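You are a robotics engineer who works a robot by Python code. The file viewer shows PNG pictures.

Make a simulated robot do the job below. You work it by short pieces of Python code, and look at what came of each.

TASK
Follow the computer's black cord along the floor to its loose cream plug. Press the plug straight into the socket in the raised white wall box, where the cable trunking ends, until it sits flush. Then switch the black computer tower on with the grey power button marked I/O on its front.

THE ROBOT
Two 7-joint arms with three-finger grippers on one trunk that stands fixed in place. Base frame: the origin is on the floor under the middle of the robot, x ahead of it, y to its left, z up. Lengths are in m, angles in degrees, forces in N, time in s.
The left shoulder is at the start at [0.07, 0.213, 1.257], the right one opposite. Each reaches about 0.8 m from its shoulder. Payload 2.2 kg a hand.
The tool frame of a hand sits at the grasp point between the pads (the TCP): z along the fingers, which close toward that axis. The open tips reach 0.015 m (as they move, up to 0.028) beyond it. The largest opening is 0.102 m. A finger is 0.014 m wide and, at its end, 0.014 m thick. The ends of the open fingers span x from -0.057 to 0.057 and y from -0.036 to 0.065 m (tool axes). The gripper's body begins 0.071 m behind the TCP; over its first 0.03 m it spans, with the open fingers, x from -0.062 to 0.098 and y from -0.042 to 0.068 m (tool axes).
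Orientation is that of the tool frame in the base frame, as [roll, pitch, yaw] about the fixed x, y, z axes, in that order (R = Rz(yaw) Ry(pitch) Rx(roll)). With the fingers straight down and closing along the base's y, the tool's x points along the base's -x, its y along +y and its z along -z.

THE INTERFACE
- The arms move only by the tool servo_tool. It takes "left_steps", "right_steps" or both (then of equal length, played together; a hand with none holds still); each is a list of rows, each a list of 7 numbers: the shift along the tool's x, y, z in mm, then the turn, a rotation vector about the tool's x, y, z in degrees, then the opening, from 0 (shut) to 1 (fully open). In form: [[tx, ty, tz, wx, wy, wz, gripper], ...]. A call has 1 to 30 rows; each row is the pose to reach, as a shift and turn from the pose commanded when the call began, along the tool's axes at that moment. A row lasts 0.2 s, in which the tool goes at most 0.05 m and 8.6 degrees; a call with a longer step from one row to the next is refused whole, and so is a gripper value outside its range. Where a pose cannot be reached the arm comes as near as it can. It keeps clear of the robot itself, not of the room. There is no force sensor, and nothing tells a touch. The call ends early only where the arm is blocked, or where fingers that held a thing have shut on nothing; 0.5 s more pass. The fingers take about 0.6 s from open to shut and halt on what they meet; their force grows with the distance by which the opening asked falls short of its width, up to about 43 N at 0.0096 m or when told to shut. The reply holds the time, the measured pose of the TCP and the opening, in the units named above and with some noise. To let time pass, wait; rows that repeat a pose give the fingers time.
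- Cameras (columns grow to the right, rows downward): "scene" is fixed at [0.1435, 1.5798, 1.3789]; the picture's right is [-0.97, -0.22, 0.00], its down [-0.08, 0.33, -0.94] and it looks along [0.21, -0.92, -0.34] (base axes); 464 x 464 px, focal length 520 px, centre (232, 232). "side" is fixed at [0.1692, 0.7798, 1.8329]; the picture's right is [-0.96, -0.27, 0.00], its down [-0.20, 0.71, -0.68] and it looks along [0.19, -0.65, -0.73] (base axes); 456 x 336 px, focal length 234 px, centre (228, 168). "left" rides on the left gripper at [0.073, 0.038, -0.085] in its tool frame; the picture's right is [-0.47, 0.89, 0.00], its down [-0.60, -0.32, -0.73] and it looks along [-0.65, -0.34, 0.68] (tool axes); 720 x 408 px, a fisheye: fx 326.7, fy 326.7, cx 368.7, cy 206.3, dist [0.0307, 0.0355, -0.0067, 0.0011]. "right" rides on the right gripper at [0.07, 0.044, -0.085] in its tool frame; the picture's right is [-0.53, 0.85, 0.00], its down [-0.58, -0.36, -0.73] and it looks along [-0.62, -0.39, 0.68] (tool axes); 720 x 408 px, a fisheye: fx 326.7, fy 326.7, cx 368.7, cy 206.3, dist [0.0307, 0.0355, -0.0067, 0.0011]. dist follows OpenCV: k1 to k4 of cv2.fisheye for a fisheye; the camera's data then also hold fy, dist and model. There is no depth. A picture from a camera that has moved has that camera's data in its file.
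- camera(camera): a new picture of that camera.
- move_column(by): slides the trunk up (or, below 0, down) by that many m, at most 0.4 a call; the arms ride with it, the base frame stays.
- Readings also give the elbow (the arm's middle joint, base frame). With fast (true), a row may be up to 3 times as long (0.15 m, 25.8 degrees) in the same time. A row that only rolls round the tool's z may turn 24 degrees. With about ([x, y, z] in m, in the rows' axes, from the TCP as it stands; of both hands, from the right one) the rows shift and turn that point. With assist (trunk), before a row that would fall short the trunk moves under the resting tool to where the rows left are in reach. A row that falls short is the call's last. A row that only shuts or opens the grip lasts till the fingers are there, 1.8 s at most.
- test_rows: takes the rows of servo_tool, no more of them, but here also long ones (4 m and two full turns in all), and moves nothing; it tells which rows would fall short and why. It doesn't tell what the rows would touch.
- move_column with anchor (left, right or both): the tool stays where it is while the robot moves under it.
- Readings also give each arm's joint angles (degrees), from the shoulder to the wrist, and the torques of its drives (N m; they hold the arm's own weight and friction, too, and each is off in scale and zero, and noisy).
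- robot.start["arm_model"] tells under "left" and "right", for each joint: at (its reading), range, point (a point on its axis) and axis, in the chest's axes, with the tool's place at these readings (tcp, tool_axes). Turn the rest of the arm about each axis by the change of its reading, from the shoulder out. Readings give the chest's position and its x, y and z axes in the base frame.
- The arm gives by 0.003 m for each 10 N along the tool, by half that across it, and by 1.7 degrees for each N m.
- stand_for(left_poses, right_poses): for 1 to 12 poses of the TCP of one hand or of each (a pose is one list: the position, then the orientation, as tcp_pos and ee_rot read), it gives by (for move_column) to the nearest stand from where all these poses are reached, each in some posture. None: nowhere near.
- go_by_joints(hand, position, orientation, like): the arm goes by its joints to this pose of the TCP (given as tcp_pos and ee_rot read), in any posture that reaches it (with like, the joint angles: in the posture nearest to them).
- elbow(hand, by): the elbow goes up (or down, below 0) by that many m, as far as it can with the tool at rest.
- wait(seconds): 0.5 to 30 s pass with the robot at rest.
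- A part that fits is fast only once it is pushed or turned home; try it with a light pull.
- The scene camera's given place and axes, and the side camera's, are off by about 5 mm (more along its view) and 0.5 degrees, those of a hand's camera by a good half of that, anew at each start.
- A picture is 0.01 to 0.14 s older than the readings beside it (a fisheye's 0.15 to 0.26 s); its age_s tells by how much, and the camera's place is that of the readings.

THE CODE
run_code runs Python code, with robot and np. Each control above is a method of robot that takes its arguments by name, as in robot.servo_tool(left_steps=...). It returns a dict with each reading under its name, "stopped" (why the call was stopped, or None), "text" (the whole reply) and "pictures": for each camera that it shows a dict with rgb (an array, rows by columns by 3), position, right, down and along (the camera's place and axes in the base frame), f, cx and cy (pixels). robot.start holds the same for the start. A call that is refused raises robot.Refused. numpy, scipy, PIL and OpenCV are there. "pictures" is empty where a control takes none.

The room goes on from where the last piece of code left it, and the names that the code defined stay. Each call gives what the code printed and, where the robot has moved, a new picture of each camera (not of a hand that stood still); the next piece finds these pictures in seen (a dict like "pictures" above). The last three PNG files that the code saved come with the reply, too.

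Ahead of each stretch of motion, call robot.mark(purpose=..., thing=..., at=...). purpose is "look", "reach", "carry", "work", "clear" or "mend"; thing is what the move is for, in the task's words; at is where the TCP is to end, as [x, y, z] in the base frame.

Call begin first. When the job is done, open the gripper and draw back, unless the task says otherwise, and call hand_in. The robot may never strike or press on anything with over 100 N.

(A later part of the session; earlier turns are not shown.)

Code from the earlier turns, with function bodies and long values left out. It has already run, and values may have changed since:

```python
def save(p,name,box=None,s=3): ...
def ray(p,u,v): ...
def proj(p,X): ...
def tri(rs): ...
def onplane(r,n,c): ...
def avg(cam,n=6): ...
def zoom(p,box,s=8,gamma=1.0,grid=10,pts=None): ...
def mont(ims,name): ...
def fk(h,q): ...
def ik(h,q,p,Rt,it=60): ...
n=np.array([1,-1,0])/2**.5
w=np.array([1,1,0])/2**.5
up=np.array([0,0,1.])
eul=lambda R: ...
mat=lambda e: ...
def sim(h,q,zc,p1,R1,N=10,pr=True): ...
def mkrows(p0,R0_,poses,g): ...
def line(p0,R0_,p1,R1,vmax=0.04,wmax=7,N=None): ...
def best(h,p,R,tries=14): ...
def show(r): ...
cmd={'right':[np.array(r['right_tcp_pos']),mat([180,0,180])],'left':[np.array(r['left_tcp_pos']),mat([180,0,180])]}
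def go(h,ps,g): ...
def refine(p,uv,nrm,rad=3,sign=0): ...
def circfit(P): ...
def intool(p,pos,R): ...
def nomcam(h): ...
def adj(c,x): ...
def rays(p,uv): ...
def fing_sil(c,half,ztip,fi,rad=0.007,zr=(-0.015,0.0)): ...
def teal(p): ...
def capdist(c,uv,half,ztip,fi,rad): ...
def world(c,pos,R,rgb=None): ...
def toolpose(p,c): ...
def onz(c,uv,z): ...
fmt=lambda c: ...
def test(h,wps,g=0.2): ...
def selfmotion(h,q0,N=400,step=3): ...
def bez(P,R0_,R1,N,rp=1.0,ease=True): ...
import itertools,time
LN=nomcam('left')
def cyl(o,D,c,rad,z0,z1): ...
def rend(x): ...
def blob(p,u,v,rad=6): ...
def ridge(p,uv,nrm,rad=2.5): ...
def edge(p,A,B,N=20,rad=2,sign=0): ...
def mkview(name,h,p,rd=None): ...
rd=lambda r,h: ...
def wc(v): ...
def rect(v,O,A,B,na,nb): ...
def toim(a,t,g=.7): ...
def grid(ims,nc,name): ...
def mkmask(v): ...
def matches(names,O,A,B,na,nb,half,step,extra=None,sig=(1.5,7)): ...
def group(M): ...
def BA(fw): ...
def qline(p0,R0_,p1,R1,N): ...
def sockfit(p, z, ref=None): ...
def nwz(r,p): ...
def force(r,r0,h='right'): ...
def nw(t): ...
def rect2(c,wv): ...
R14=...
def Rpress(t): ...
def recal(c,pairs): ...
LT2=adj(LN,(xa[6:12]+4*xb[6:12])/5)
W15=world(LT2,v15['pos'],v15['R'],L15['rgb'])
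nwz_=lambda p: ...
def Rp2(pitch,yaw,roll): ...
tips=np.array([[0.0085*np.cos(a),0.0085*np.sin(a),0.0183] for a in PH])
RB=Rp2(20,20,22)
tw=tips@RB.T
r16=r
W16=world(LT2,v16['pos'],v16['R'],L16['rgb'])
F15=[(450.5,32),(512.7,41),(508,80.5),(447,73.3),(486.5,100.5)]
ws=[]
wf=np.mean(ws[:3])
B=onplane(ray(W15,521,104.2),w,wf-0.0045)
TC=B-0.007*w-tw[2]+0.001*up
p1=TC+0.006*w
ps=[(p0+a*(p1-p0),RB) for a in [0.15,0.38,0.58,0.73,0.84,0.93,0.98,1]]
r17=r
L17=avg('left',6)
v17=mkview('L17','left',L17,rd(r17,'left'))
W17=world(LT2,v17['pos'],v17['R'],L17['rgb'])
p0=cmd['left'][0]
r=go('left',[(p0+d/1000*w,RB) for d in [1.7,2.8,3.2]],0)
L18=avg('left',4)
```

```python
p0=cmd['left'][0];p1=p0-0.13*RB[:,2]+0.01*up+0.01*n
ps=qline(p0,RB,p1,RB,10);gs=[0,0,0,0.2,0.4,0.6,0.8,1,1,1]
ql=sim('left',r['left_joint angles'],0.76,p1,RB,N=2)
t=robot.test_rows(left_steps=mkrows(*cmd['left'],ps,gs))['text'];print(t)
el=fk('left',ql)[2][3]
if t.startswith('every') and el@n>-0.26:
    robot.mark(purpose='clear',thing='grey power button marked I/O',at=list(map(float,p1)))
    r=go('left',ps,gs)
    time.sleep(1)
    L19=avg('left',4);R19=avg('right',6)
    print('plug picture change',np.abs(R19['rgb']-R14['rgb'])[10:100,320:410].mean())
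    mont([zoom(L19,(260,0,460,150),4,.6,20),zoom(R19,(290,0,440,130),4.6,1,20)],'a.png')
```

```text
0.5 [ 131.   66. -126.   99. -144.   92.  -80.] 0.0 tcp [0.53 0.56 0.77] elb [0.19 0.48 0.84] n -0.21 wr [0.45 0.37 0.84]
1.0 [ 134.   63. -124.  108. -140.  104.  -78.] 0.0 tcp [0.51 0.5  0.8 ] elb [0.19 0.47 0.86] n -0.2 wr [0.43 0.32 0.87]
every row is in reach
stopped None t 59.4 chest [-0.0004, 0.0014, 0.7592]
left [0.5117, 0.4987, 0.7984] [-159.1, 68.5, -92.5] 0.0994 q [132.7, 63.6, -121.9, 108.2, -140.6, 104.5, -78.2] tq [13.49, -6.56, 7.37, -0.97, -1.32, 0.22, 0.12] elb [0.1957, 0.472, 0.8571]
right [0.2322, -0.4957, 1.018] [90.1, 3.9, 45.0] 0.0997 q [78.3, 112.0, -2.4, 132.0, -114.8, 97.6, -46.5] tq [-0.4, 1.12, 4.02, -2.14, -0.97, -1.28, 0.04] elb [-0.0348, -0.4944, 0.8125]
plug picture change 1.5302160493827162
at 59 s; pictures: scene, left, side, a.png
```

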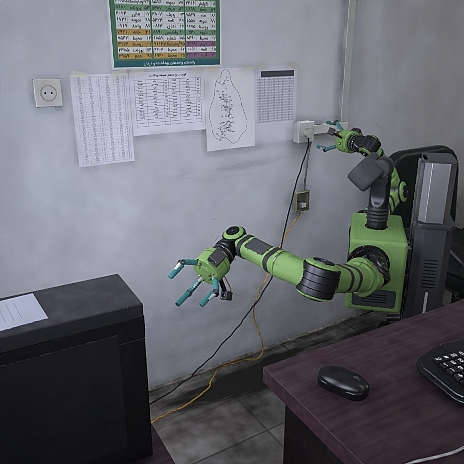

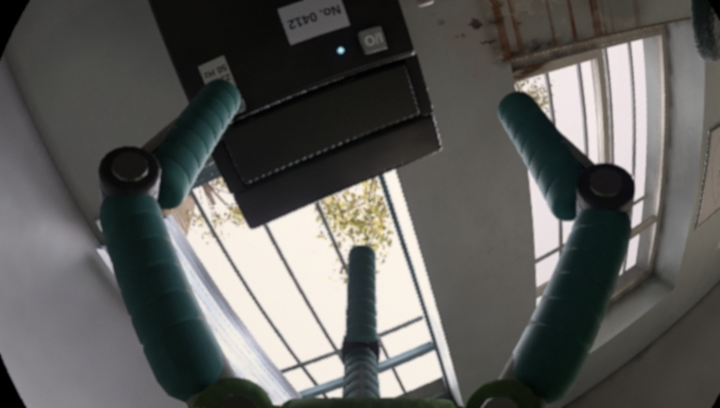

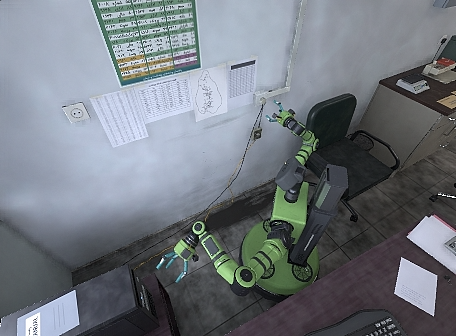

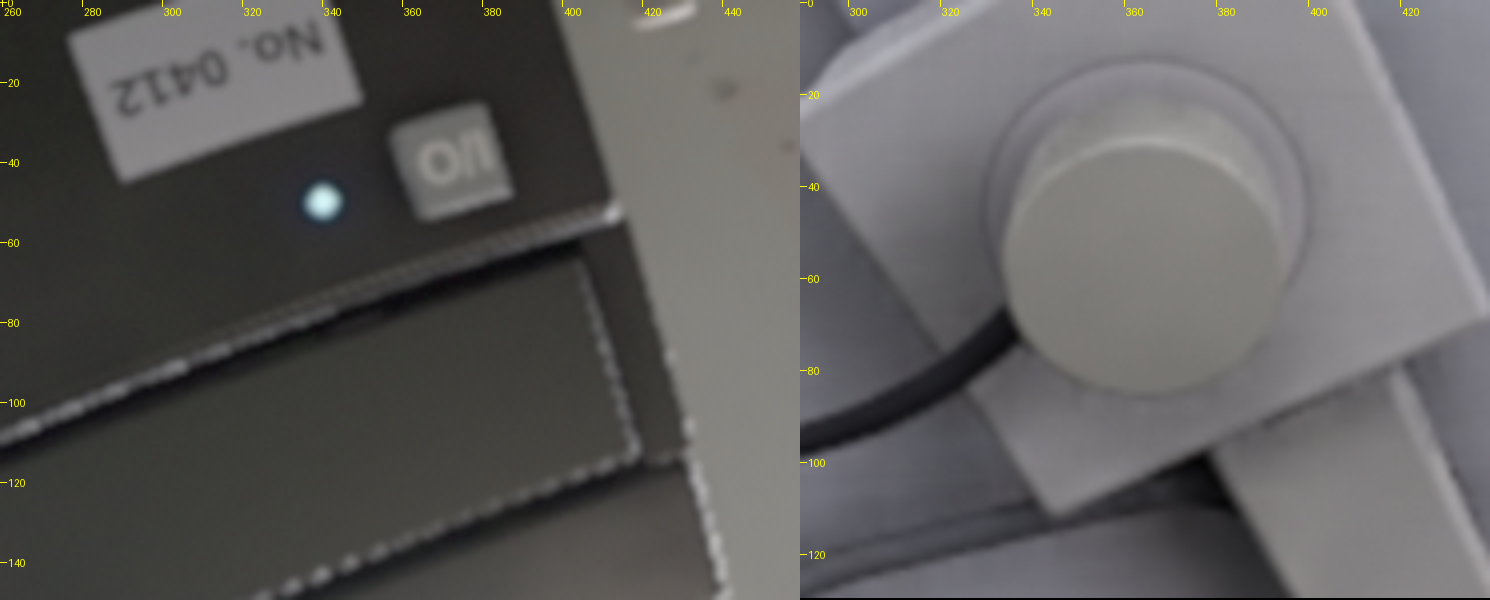

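Request:
hand_in()

```text
Handed in.
```

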